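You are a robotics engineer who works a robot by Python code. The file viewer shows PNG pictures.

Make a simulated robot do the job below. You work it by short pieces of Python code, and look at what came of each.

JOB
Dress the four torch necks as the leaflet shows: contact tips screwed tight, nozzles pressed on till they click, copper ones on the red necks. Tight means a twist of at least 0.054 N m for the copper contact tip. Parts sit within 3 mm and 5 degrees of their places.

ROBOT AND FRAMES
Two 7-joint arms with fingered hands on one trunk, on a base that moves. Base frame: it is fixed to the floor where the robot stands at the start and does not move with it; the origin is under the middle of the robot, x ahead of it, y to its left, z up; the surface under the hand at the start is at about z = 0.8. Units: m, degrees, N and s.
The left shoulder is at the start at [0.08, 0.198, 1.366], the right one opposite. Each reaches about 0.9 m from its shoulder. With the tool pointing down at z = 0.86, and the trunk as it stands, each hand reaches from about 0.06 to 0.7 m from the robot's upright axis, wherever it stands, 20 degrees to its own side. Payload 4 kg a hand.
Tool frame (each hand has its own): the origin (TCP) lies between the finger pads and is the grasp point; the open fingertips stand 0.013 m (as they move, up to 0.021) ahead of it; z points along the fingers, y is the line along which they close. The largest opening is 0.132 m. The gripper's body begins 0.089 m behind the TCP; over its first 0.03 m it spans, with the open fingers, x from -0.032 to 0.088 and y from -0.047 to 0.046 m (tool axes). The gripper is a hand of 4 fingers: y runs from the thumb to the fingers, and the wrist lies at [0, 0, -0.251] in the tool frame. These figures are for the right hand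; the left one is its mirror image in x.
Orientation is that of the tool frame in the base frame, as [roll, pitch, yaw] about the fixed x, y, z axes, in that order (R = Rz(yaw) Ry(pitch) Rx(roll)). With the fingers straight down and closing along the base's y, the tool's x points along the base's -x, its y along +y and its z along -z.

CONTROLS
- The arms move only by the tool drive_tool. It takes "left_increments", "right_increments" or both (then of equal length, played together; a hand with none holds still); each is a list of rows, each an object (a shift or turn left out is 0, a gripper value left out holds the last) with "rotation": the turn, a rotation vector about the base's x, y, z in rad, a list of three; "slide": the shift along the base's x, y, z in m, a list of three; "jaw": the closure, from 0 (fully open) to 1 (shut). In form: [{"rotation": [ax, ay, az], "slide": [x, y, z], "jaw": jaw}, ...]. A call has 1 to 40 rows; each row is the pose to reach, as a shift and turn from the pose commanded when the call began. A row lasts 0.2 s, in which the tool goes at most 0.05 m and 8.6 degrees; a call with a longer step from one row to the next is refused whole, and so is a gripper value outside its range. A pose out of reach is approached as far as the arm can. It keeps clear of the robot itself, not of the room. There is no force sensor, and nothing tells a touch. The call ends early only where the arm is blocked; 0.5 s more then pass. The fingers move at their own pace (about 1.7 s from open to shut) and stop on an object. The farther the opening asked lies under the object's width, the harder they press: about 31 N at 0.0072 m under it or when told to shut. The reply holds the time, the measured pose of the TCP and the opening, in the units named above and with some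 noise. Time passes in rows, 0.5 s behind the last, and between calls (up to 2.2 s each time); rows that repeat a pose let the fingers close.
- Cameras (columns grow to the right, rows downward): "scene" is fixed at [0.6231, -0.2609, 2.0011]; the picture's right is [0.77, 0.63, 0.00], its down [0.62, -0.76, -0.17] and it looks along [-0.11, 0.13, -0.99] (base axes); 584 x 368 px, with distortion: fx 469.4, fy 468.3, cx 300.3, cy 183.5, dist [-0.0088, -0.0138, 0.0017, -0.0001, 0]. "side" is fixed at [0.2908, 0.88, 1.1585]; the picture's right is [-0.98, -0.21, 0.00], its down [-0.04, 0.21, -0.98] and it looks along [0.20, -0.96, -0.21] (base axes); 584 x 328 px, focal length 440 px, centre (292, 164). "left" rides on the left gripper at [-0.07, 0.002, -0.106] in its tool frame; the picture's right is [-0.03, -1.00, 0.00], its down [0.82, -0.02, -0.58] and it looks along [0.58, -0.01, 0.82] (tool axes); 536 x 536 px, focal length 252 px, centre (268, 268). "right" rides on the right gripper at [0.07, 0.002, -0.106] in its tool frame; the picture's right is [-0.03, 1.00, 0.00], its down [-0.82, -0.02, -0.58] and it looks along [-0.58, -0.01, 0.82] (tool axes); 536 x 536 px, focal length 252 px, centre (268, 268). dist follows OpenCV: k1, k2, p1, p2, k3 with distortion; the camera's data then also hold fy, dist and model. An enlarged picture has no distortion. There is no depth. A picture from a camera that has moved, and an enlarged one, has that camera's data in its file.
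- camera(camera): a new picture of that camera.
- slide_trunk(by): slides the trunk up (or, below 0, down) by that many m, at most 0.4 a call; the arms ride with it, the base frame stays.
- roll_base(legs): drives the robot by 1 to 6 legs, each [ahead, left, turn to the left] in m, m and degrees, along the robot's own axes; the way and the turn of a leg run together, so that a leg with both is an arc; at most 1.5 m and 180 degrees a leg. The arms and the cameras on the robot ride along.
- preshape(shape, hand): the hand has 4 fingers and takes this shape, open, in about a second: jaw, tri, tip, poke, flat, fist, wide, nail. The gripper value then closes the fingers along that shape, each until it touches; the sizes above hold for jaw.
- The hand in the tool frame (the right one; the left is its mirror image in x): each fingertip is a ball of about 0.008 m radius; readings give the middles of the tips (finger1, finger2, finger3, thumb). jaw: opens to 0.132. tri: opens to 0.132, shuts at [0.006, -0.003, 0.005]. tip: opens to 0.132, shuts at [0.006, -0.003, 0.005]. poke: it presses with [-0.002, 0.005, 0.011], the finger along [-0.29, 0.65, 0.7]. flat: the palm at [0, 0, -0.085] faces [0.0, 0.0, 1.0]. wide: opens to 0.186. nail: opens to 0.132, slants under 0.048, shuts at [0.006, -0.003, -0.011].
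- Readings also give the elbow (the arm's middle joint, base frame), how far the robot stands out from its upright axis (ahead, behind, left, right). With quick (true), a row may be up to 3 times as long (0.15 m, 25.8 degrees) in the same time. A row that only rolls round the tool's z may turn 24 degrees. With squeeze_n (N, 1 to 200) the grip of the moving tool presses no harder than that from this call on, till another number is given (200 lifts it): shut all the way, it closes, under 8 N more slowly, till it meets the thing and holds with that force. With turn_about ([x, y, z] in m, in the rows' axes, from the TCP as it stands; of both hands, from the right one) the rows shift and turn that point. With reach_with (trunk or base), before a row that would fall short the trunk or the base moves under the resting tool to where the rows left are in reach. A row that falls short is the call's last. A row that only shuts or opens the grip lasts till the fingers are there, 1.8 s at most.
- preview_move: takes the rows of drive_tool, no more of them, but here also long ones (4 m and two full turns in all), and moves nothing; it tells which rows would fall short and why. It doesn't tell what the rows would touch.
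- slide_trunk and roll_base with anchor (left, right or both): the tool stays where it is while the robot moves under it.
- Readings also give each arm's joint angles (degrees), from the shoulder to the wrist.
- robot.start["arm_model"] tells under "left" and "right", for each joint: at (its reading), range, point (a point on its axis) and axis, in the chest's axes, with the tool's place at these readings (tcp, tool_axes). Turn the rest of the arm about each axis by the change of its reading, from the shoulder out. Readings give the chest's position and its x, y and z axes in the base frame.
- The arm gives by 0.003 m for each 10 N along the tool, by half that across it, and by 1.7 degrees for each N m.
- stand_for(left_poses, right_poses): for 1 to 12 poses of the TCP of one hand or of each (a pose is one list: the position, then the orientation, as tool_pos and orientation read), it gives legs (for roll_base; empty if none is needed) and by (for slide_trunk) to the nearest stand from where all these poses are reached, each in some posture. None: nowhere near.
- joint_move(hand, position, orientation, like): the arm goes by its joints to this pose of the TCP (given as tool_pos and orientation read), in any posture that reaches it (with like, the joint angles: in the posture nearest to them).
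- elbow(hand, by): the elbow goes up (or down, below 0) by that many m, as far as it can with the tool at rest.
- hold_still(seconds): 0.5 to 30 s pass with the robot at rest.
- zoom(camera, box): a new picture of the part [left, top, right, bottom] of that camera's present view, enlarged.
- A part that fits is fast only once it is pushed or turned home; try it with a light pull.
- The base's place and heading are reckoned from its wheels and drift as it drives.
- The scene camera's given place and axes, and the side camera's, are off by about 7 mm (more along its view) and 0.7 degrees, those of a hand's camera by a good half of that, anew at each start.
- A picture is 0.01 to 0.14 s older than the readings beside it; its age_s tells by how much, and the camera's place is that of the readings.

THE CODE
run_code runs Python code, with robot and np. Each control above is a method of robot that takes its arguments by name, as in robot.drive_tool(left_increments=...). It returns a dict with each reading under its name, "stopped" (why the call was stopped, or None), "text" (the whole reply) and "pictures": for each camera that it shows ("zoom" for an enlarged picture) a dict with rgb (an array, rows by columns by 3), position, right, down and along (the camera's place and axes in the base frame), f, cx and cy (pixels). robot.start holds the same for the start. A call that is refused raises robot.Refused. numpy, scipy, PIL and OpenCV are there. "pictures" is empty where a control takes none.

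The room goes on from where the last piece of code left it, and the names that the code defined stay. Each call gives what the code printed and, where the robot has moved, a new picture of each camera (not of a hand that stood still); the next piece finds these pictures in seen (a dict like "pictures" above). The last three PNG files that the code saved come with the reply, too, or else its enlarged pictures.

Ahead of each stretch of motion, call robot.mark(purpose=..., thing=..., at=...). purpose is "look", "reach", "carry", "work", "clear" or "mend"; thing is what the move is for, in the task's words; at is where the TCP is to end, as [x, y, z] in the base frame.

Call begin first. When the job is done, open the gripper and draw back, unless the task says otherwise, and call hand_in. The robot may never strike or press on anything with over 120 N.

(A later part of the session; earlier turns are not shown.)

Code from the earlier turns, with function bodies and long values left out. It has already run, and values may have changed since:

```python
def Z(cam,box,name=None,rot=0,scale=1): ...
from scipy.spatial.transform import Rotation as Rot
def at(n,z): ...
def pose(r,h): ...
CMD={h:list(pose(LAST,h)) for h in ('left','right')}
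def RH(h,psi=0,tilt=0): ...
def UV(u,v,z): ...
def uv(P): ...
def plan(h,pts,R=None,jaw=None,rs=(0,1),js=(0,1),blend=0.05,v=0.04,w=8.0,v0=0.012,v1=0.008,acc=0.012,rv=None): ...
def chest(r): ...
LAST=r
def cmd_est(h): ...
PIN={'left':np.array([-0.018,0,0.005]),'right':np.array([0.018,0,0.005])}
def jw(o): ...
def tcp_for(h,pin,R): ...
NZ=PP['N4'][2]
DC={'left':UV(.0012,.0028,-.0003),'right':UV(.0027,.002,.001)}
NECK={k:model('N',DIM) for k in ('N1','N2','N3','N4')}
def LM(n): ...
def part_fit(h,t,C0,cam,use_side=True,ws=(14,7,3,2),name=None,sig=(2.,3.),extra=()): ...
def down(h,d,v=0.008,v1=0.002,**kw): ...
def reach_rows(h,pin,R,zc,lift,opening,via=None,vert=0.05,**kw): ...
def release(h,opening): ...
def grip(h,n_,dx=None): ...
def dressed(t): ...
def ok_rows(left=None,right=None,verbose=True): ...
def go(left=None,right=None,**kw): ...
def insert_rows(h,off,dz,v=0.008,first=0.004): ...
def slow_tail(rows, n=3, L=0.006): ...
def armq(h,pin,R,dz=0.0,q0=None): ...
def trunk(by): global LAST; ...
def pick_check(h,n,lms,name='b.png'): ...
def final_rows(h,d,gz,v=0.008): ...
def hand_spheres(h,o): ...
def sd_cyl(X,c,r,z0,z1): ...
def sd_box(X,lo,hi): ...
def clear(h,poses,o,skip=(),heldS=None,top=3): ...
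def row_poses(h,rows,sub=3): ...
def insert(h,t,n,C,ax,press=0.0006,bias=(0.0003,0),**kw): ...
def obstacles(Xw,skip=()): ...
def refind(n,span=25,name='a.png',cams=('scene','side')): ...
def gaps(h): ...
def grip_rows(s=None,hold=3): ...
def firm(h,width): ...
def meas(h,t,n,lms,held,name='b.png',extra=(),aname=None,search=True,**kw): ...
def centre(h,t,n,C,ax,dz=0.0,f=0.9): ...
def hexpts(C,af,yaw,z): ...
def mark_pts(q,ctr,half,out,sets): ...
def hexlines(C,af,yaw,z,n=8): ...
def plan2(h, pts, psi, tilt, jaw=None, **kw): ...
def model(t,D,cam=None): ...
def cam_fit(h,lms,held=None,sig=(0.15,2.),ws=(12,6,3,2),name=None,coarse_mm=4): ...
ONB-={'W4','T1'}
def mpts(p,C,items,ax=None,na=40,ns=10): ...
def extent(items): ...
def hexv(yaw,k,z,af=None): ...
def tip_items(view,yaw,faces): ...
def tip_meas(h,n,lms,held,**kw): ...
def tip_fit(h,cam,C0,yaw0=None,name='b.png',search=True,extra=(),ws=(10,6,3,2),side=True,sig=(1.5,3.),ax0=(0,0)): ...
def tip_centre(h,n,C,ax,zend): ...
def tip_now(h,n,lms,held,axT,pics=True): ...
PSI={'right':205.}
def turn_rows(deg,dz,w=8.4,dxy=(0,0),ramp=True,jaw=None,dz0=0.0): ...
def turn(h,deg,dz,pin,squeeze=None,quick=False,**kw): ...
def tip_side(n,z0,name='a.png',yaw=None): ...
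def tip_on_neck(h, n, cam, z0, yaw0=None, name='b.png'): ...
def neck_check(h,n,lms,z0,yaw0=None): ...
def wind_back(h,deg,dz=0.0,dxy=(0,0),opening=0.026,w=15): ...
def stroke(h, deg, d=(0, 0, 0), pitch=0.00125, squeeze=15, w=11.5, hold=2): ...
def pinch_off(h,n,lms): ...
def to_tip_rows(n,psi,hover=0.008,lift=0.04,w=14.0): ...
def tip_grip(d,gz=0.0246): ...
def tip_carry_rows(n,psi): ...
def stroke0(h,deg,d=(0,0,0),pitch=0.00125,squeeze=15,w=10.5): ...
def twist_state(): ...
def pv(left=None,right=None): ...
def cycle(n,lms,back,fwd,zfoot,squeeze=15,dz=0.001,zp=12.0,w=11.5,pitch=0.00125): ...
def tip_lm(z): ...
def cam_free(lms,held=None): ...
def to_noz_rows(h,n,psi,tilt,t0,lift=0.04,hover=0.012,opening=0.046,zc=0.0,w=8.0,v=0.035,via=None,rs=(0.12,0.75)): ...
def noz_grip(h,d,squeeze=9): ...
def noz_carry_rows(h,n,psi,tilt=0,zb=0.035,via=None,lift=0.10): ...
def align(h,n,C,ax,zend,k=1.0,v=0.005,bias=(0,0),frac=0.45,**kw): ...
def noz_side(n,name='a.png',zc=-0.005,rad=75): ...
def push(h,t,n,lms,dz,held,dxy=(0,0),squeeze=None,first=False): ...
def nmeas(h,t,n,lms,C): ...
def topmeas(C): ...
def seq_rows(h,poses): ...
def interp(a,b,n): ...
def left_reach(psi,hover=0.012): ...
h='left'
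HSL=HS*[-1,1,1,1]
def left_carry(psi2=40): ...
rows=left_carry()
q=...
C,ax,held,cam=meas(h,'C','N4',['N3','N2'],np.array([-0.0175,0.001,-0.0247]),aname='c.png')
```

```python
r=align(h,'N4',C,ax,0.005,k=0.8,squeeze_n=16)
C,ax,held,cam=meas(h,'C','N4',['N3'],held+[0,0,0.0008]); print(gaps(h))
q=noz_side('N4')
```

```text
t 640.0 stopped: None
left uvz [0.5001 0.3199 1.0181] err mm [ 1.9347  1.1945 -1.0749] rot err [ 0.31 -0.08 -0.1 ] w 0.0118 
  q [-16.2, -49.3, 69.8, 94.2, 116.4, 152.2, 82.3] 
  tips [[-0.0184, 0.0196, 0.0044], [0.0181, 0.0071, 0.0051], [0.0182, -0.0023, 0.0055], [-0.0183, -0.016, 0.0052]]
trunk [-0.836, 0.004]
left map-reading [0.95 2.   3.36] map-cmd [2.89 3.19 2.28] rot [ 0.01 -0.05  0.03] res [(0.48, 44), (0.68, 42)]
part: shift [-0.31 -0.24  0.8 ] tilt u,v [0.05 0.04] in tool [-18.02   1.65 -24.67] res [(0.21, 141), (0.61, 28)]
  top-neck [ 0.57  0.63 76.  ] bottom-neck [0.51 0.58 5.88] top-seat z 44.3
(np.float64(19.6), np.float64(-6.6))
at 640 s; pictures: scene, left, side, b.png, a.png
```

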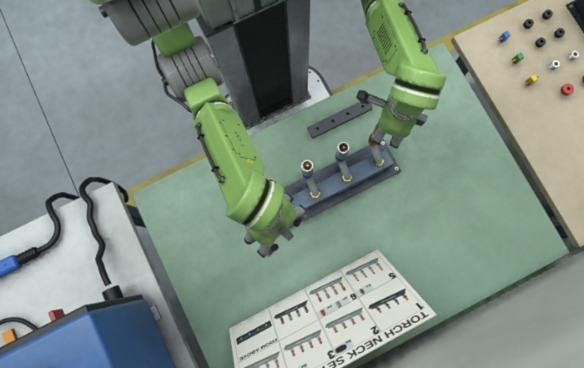

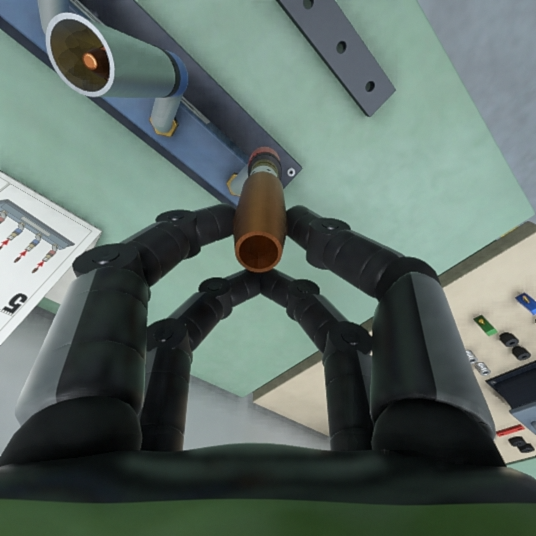

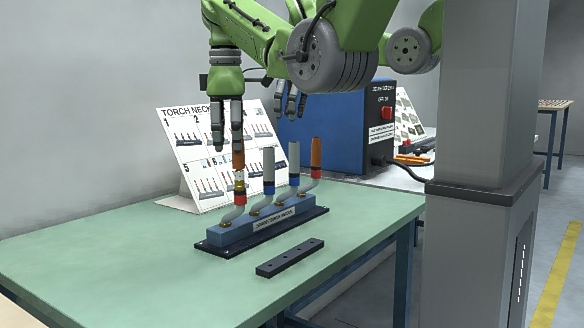

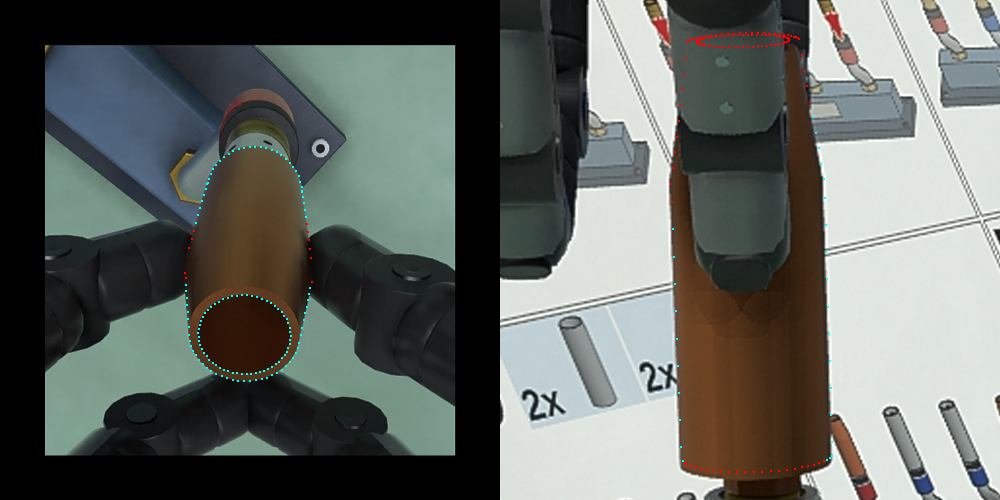

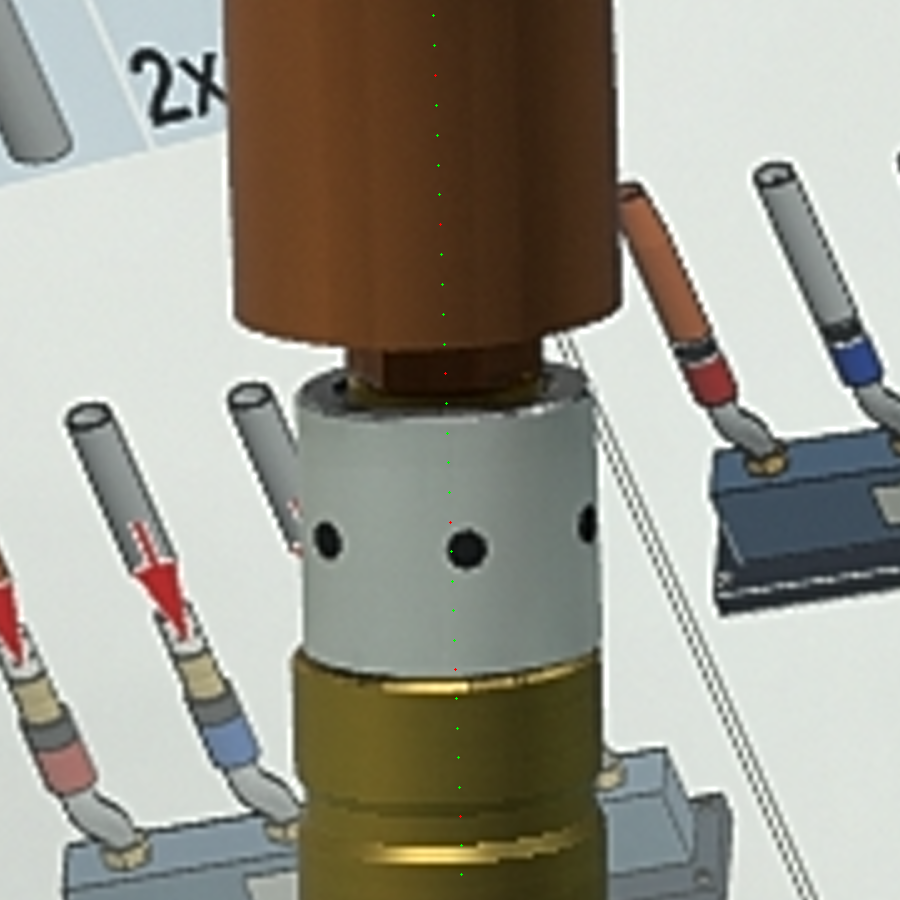

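```python
C=C+UV(0.00015,0.0001,-0.0013)
robot.mark(purpose='work',thing='copper nozzle on the second red neck',at=[float(x) for x in CMD[h][0]-[0,0,0.043]])
r=align(h,'N4',C,ax,-0.0355,k=0.5,v=0.0035,frac=0.15,bias=(0.00005,0.00005))
NECK['N4']=dressed('T')
C,ax,cam=nmeas(h,'C','N4',['N3'],at('N4',NZ+0.037))
q=noz_side('N4',zc=-0.015,rad=110)
```

```text
t 643.2 stopped: None
left uvz [0.4965 0.3164 0.9819] err mm [-0.996  -1.6644  2.7975] rot err [ 0.18  0.02 -0.  ] w 0.0119 
  q [-16.6, -44.0, 57.9, 97.5, 122.7, 144.5, 89.0] 
  tips [[-0.0184, 0.0196, 0.0044], [0.0181, 0.0071, 0.0051], [0.0182, -0.0023, 0.0055], [-0.0183, -0.016, 0.0052]]
trunk [-0.836, 0.004]
left map-reading [2.1  3.91 1.18] map-cmd [1.1  2.25 3.98] rot [-0.04 -0.05  0.1 ] res [(0.51, 43), (0.5, 45)]
part: shift [-2.89 -2.32  1.32] tilt u,v [-2.26 -2.64] in tool [-19.71   2.04 -25.36] res [(0.28, 140), (0.49, 47)]
  top [-2.89 -2.32 38.32] bottom [ -0.13   0.91 -31.66] over seat 6.62 pinch [-2.73  0.28  7.96] axis in tool [-18.    1.6   5. ] load 8.9 (np.float64(19.6), np.float64(-6.6))
at 643 s; pictures: scene, left, side, b.png, a.png
```

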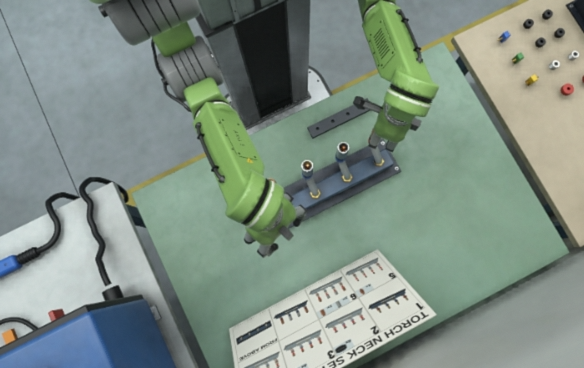

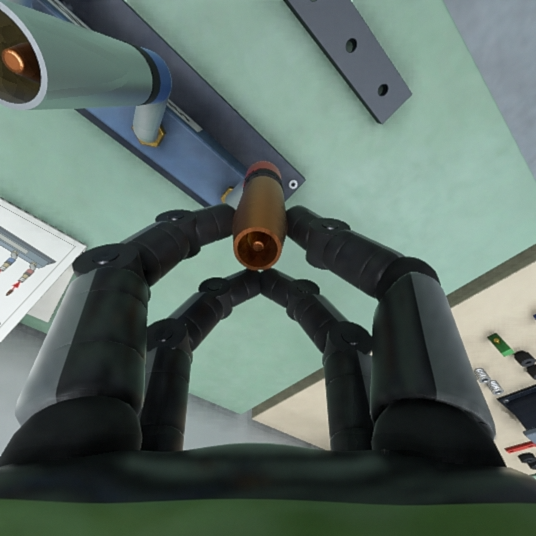

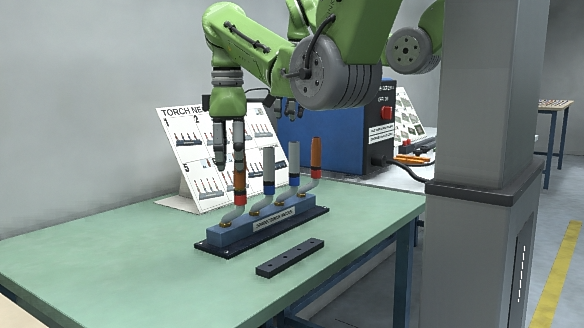

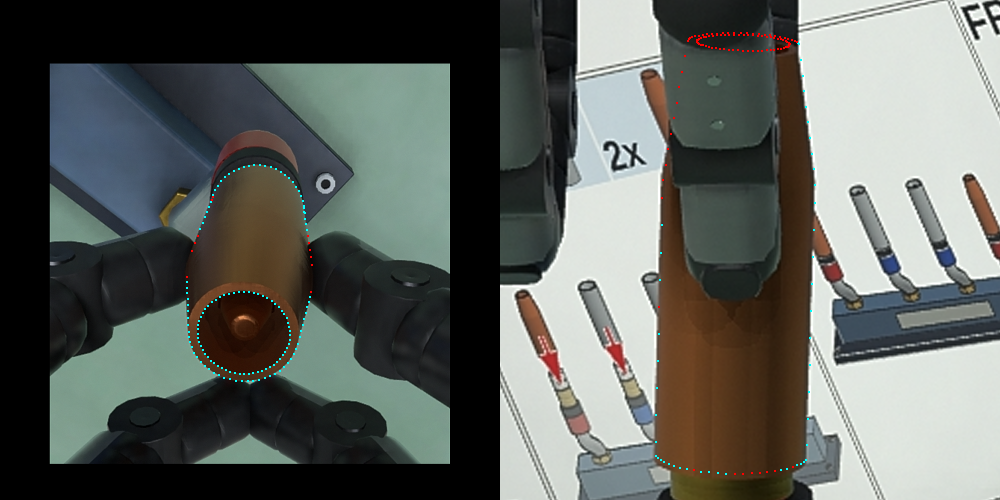

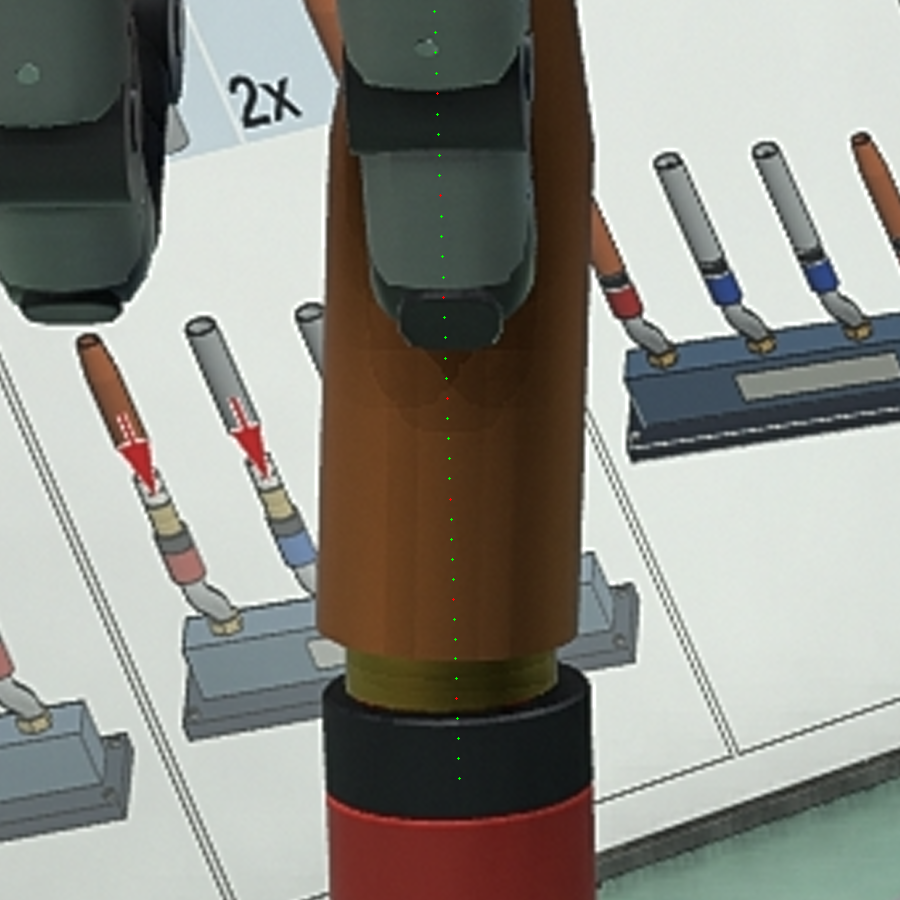

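```python
s=UV(0.0018,0.0015,0)
r=go(left=[{'slide':[s[0]*a,s[1]*a,-z*1e-3]} for a,z in ((0.4,0),(0.8,0.4),(1,1.2),(1,2))])
C,ax,cam=nmeas(h,'C','N4',['N3'],at('N4',NZ+0.037)+UV(-0.0007,-0.0007,0))
q=noz_side('N4',zc=-0.015,rad=110)
```

```text
t 644.2 stopped: None
left uvz [0.4999 0.3195 0.9815] err mm [ 0.6166 -0.054   4.3975] rot err [ 0.2  -0.07 -0.  ] w 0.0119 
  q [-16.1, -43.4, 57.7, 97.0, 123.0, 144.3, 88.7] 
  tips [[-0.0179, 0.0202, 0.0035], [0.0181, 0.0071, 0.0051], [0.0182, -0.0023, 0.0055], [-0.0182, -0.0152, 0.0048]]
trunk [-0.836, 0.004]
left map-reading [1.64 2.51 0.51] map-cmd [2.26 2.45 4.91] rot [-0.01 -0.06  0.11] res [(0.6, 41), (0.39, 46)]
part: shift [2.56 1.26 0.67] tilt u,v [ 1.71 -0.13] in tool [-17.55   2.29 -25.79] res [(0.22, 141), (1.24, 30)]
  top [ 1.86  0.56 37.67] bottom [ -0.23   0.72 -32.41] over seat 5.97 pinch [0.22 1.99 6.87] axis in tool [-18.3   1.5   5. ] load 12.0 (np.float64(19.4), np.float64(-6.6))
at 644 s; pictures: scene, left, side, b.png, a.png
```

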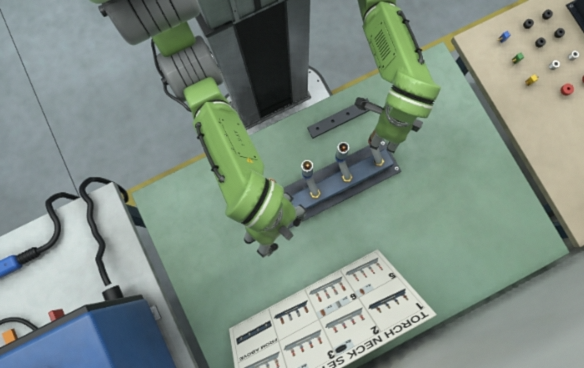

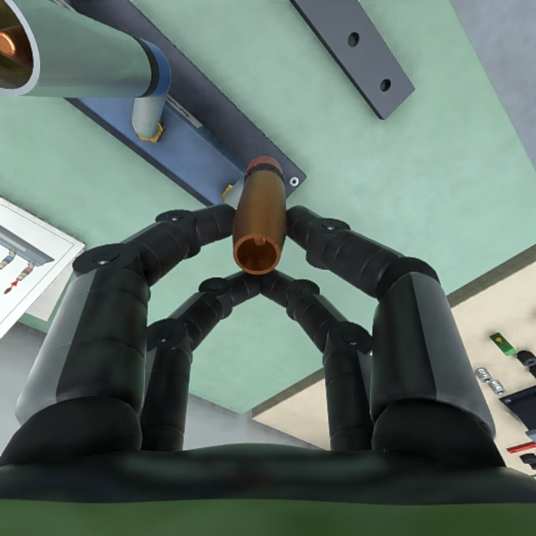

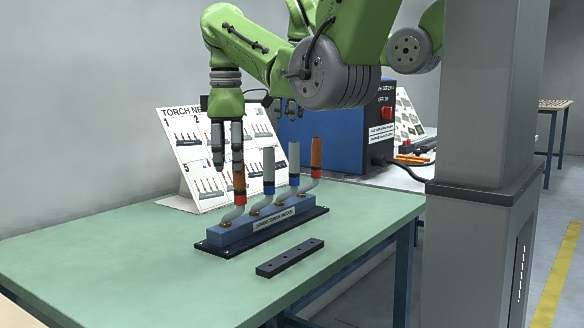

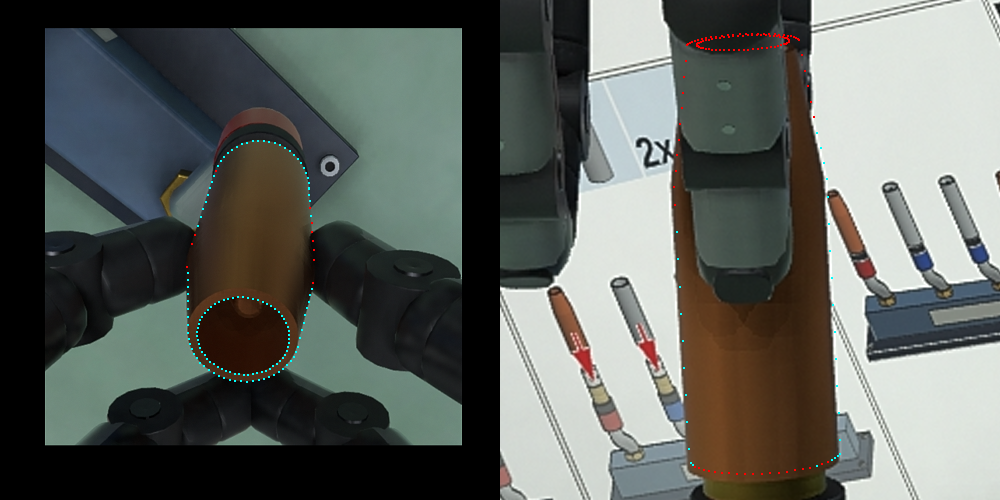

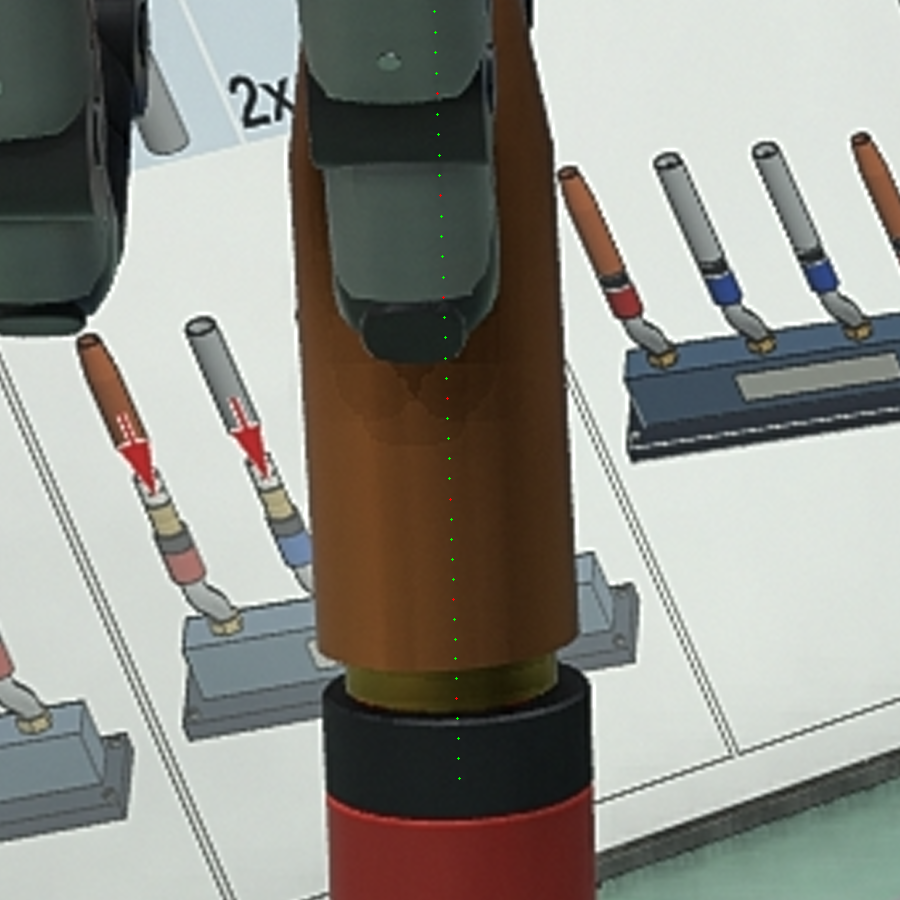

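```python
s=UV(-0.0006,-0.0002,0)
r=go(left=[{'slide':[s[0]*a,s[1]*a,-z*1e-3]} for a,z in ((0.6,1.0),(1,2.7),(1,4.6),(1,6.3),(1,7.5))])
q=noz_side('N4',zc=-0.015,rad=110)
C,ax,cam=nmeas(h,'C','N4',['N3'],at('N4',NZ+0.0325))
```

```text
t 645.6 stopped: None
left uvz [0.4989 0.3193 0.9747] err mm [ 0.2245 -0.0902  5.0975] rot err [-0.07  0.16 -0.1 ] w 0.0122 
  q [-15.7, -42.7, 56.0, 97.5, 124.3, 142.9, 89.5] 
  tips [[-0.0183, 0.0187, 0.0042], [0.0181, 0.0071, 0.0051], [0.0182, -0.0023, 0.0055], [-0.0182, -0.0152, 0.0048]]
trunk [-0.836, 0.004]
left map-reading [1.83 3.05 1.37] map-cmd [2.05 2.96 6.47] rot [-0.01 -0.02  0.04] res [(0.53, 44), (0.45, 45)]
part: shift [0.46 0.72 0.36] tilt u,v [0.57 0.03] in tool [-18.23   2.14 -26.82] res [(0.17, 138), (0.66, 31)]
  top [ 0.46  0.72 32.86] bottom [ -0.23   0.68 -37.25] over seat 1.16 pinch [-0.59  2.27  1.02] axis in tool [-18.4   1.7   5. ] load 17.2 (np.float64(17.9), np.float64(-6.6))
at 646 s; pictures: scene, left, side, a.png, b.png
```

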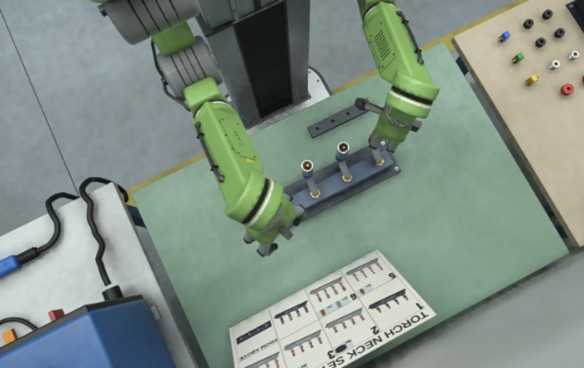

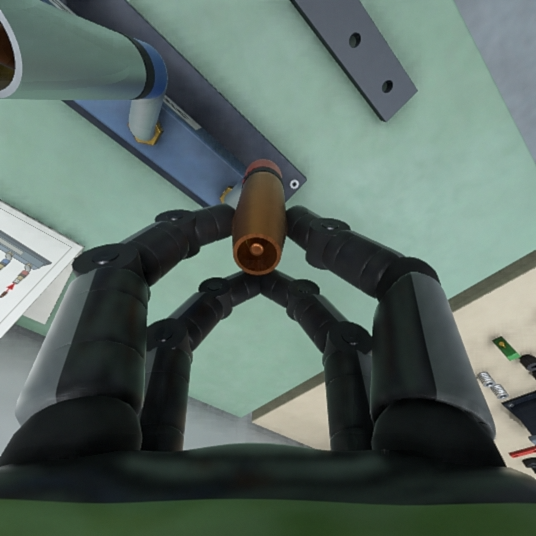

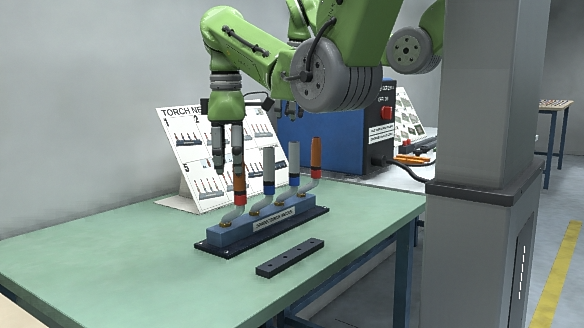

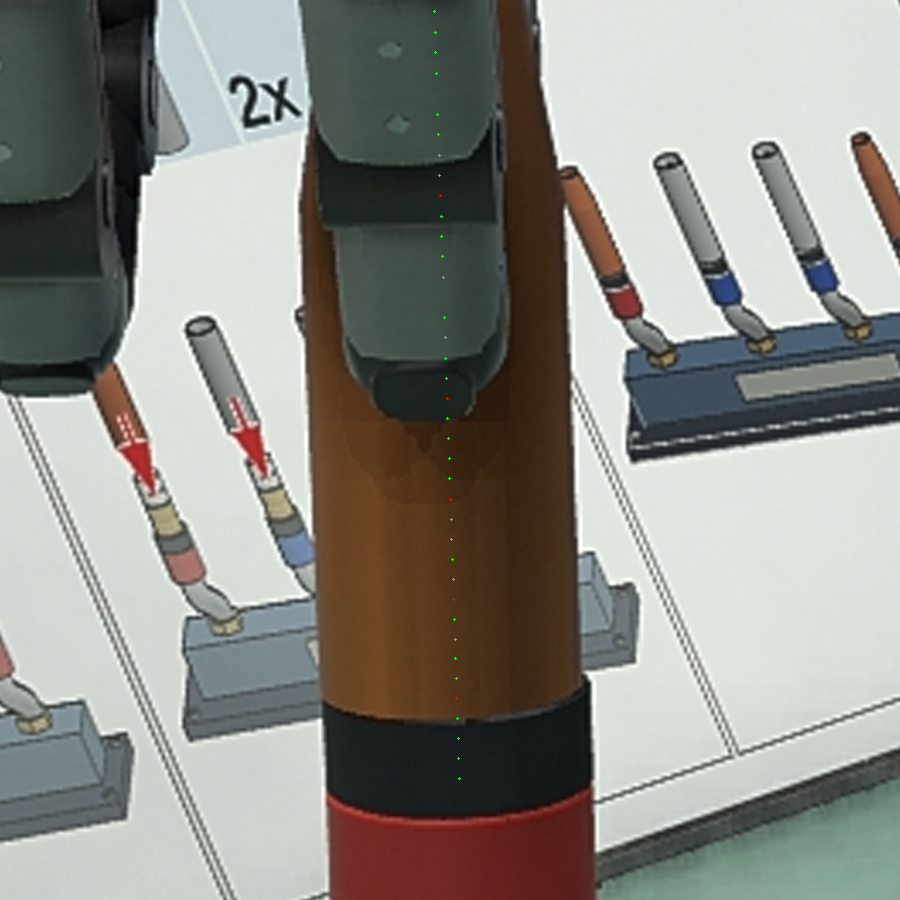

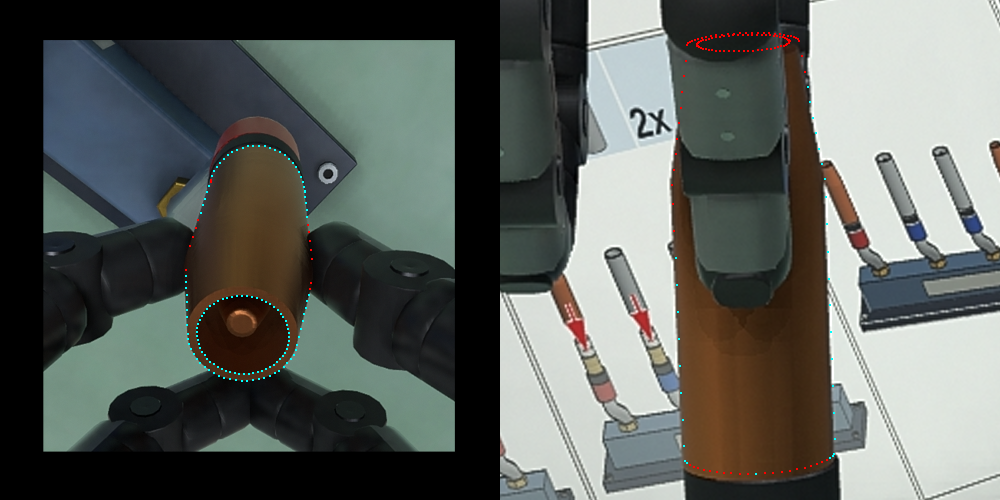

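```python
print(CMD['left'] if 'left' in CMD else CMD)
robot.mark(purpose='work', thing='copper nozzle (light pull check)', at=[float(x) for x in at('N4',0.004)] if False else [float(x) for x in np.array(at('N4',0.0))*[1,1,0]+[0,0,NZ+0.004]])
r=go(left=[{'slide':[0,0,z*1e-3]} for z in (2,4.5,7,9,10.2)])
C,ax,cam=nmeas('left','C','N4',['N3'],C)
noz_side('N4',zc=-0.015,rad=110)
```

```text
[array([0.5865, 0.0818, 0.9696]), array([[ 0.9645,  0.2639,  0.0035],
       [ 0.2639, -0.9645, -0.0077],
       [ 0.0013,  0.0083, -1.    ]])]
t 646.8 stopped: None
left uvz [0.4995 0.3201 0.9775] err mm [ 0.7424  0.6984 -2.3025] rot err [ 0.27  0.05 -0.1 ] w 0.0117 
  q [-16.2, -43.3, 56.9, 97.4, 123.1, 143.9, 89.1] 
  tips [[-0.0173, 0.0185, 0.0049], [0.0181, 0.0071, 0.0051], [0.0182, -0.0023, 0.0055], [-0.0186, -0.0157, 0.0048]]
trunk [-0.836, 0.004]
left map-reading [1.62 2.36 1.26] map-cmd [ 2.37  3.06 -1.04] rot [ 0.   -0.01  0.01] res [(0.59, 45), (0.39, 44)]
part: shift [0.09 0.44 0.09] tilt u,v [0.71 0.32] in tool [-18.1    1.58 -24.29] res [(0.16, 138), (0.39, 26)]
  top [ 0.55  1.16 32.95] bottom [ -0.31   0.78 -37.16] over seat 1.25 pinch [-0.28  2.39  3.66] axis in tool [-18.5   1.4   5. ] load -7.8 (np.float64(18.2), np.float64(-6.6))
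at 647 s; pictures: scene, left, side, b.png, a.png
```

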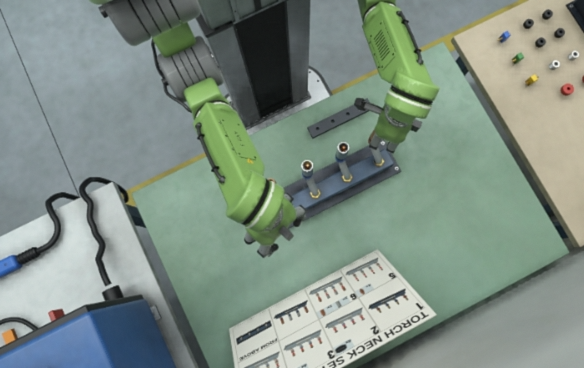

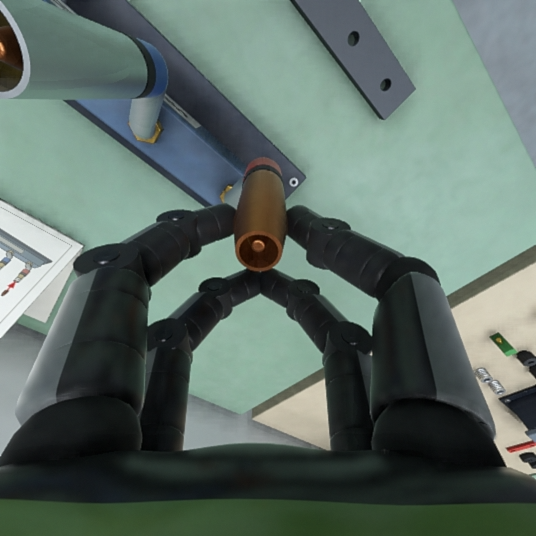

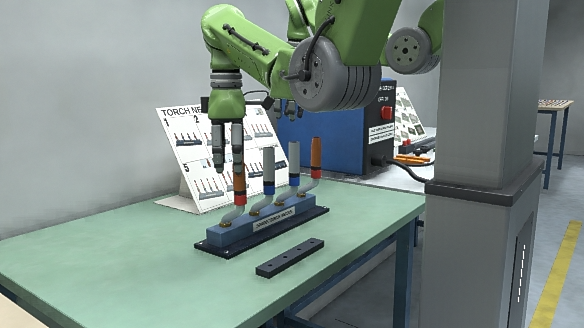

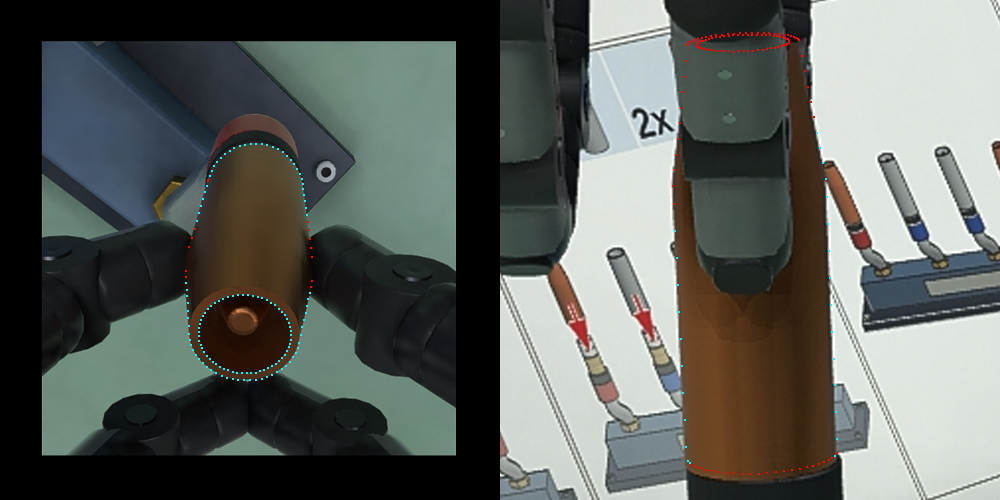

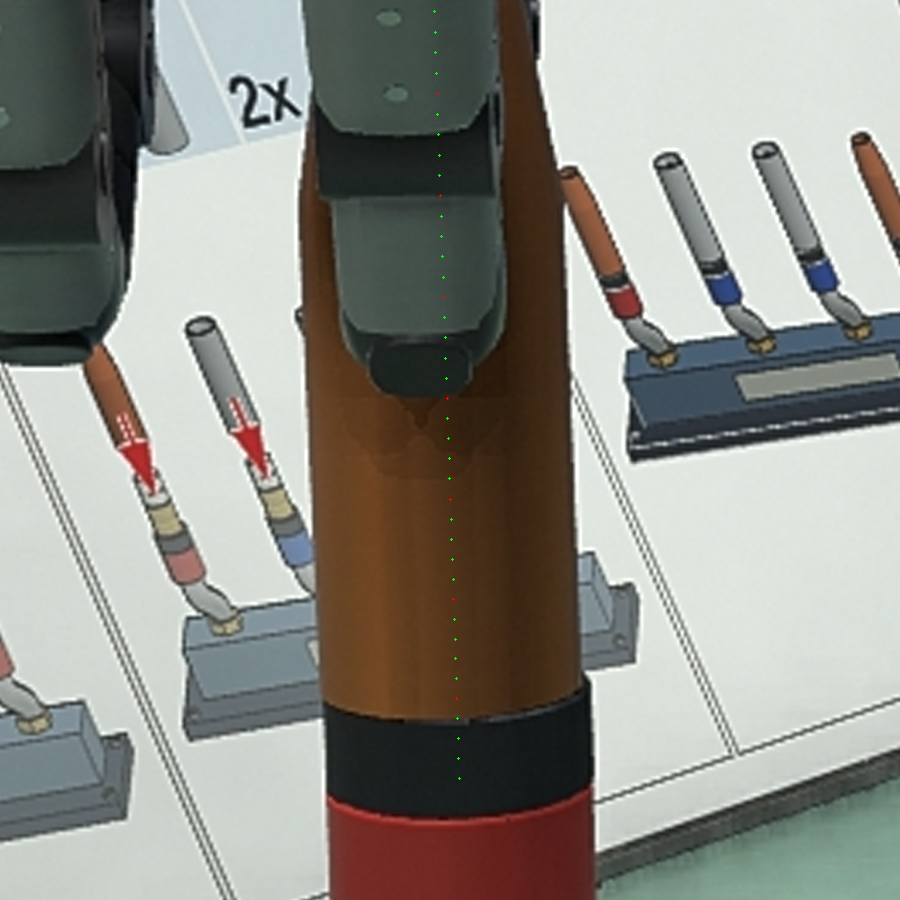

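```python
print(CMD, PSI)
print(uv(CMD['left'][0]), uv(CMD['right'][0]))
```

```text
{'left': [array([0.5865, 0.0818, 0.9798]), array([[ 0.9645,  0.2639,  0.0035],
       [ 0.2639, -0.9645, -0.0077],
       [ 0.0013,  0.0083, -1.    ]])], 'right': [array([ 0.5357, -0.2353,  1.05  ]), array([[-0.9869,  0.0819,  0.1387],
       [ 0.0811,  0.9966, -0.0114],
       [-0.1392,  0.    , -0.9903]])]} {'right': 20, 'left': 40}
[0.4987 0.3194 0.9798] [0.585 0.01  1.05 ]
at 647 s; pictures: none, as the robot has not moved
```

```python
h='left'
P0=CMD['left'][0].copy()
tgt=np.array(UV(0.56,0.43,1.06))
print(tgt)
rows=plan('left',[P0+[0,0,0.058],tgt],R=RH('left',40,8),rs=(0.45,1),blend=0.02,v=0.04)
print(len(rows))
for r_ in rows: print(np.round(r_['slide'],4), np.round(r_.get('rotation',[0,0,0]),3), r_.get('jaw'))
print(pv(left=rows))
try:
    print(clear('left',row_poses('left',rows),0.044))
except Exception as e: print('clear err',e)
```

```text
[0.6884 0.1567 1.06  ]
7
[0.     0.     0.0161] [ 0. -0.  0.] None
[0.0002 0.0001 0.0422] [ 0. -0.  0.] None
[0.0201 0.0148 0.0624] [ 0. -0.  0.] None
[0.0491 0.0361 0.0687] [ 0.013 -0.038  0.   ] None
[0.0746 0.0549 0.0743] [ 0.031 -0.09   0.   ] None
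[0.0923 0.0678 0.0781] [ 0.041 -0.12   0.001] None
[0.1019 0.0749 0.0802] [ 0.044 -0.131  0.001] None
every row is in reach
[('N4', 13, 0), ('N3', 39, 0), ('N2', 122, 0)]
at 647 s; pictures: scene, side
```

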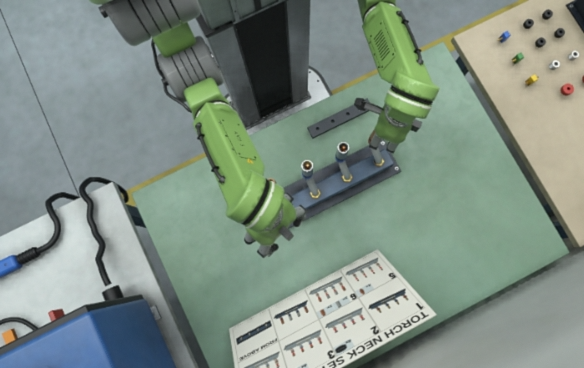

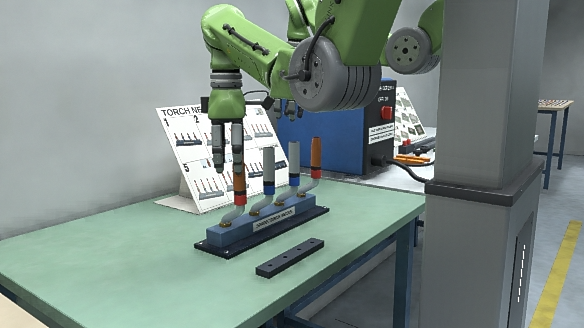

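```python
robot.mark(purpose='clear', thing='copper nozzle', at=[float(x) for x in tgt])
r=go(left=[{'slide':[0,0,-0.0025]},{'slide':[0,0,-0.0025],'jaw':jw(0.044)}])
assert r['stopped'] is None
P0=CMD['left'][0].copy()
rows=plan('left',[P0+[0,0,0.06],tgt],R=RH('left',40,8),rs=(0.45,1),blend=0.02,v=0.04)
r=go(left=rows)
```

```text
t 648.9 stopped: None
left uvz [0.4992 0.3191 0.9773] err mm [ 0.5315 -0.2792 -0.0025] rot err [ 0.18  0.02 -0.2 ] w 0.0446 
  q [-16.1, -43.0, 56.5, 97.5, 123.4, 143.5, 89.3] 
  tips [[-0.0183, 0.0314, 0.0046], [0.0177, 0.0291, 0.0042], [0.0183, -0.0291, 0.0057], [-0.0181, -0.0295, 0.0061]]
trunk [-0.836, 0.004]
t 651.3 stopped: None
left uvz [0.5605 0.429  1.0594] err mm [ 0.5041 -0.956  -0.6   ] rot err [-0.05  0.19  0.3 ] w 0.0441 
  q [3.1, -45.1, 77.0, 87.9, 113.5, 149.5, 63.3] 
  tips [[-0.0181, 0.0298, 0.0044], [0.0182, 0.0292, 0.0051], [0.0181, -0.0296, 0.0054], [-0.0181, -0.0295, 0.0061]]
trunk [-0.836, 0.004]
at 651 s; pictures: scene, left, side
```

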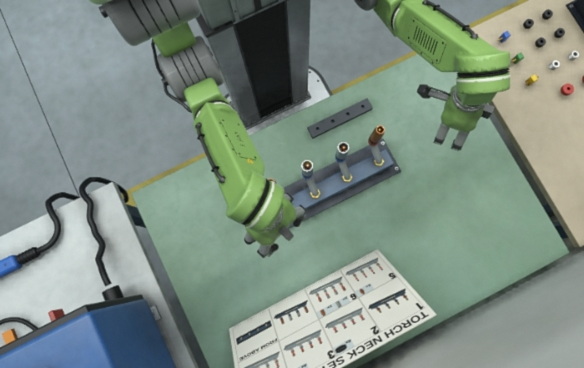

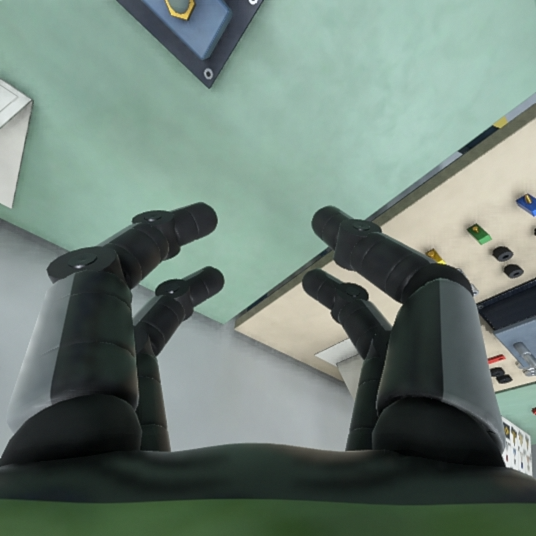

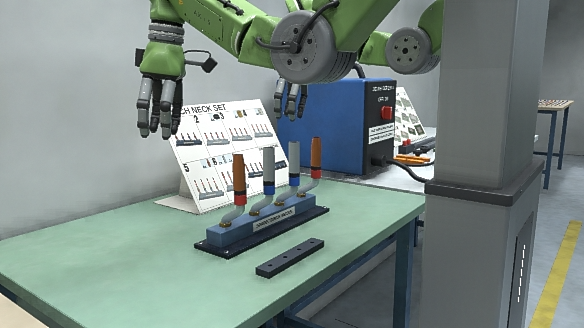

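```python
from PIL import Image
ims=[]
for n in ('N4','N3','N2','N1'):
    noz_side(n,name='t.png',zc=-0.008,rad=150)
    ims.append(Image.open('t.png').convert('RGB').resize((600,600)))
W=Image.new('RGB',(1200,1200))
for i,im in enumerate(ims): W.paste(im,((i%2)*600,(i//2)*600))
W.save('a.png')
Z('side',[190,120,340,270],'b.png')
Z('scene',[270,100,410,240],'c.png')
```

```text
at 651 s; pictures: a.png, b.png, c.png
```

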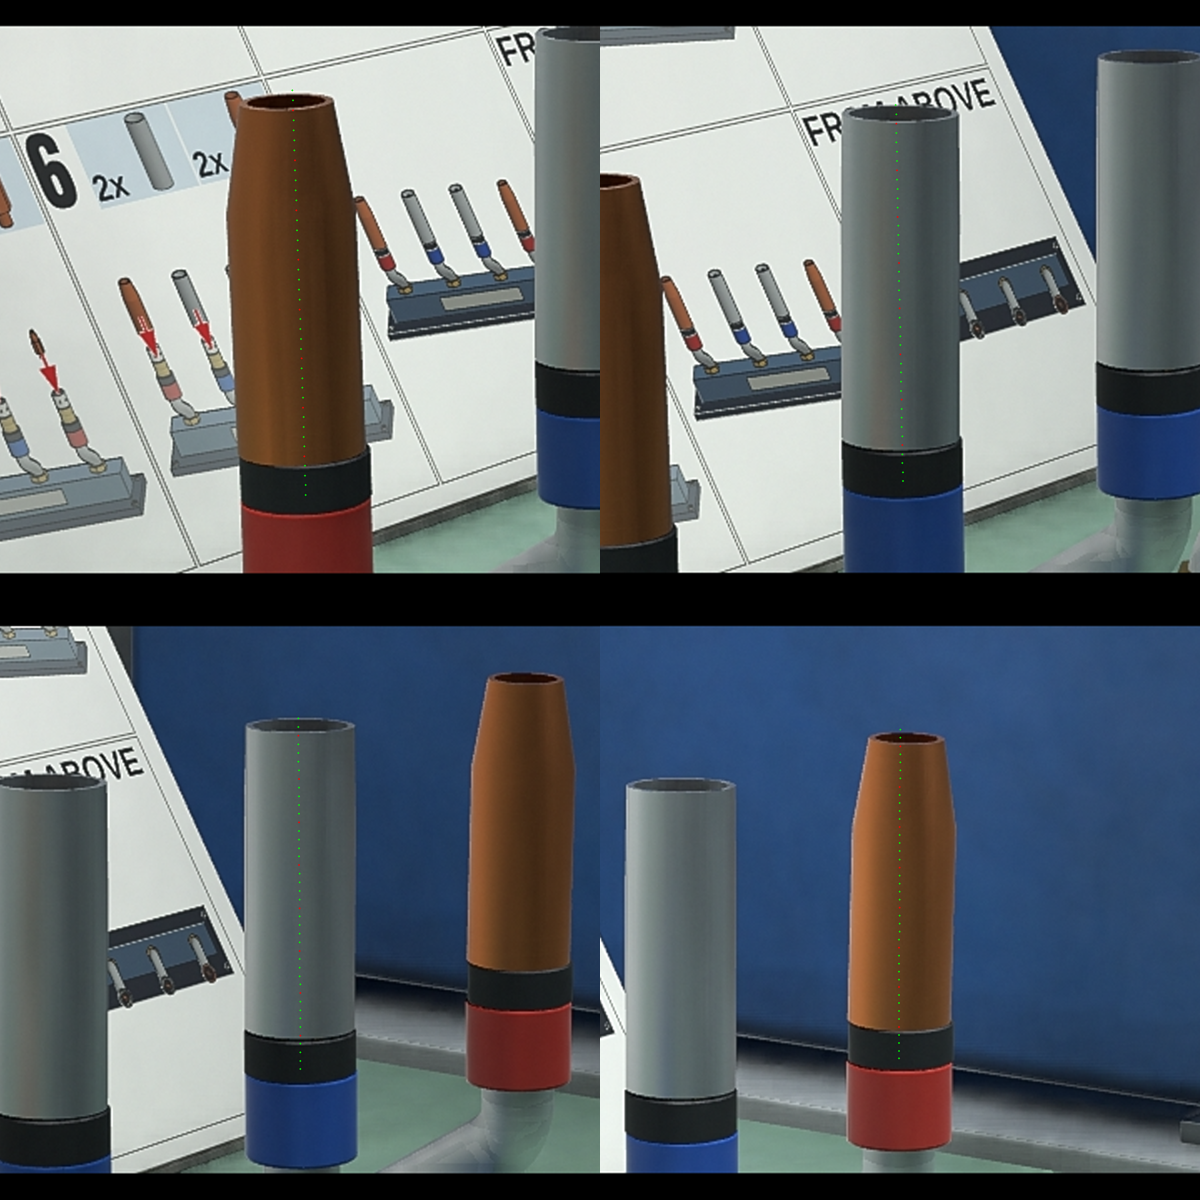

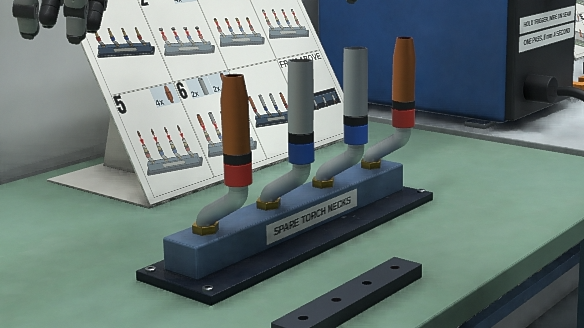

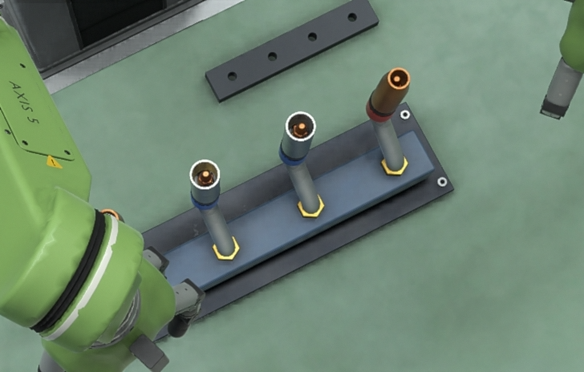

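Request:
hand_in()

```text
Handed in.
```

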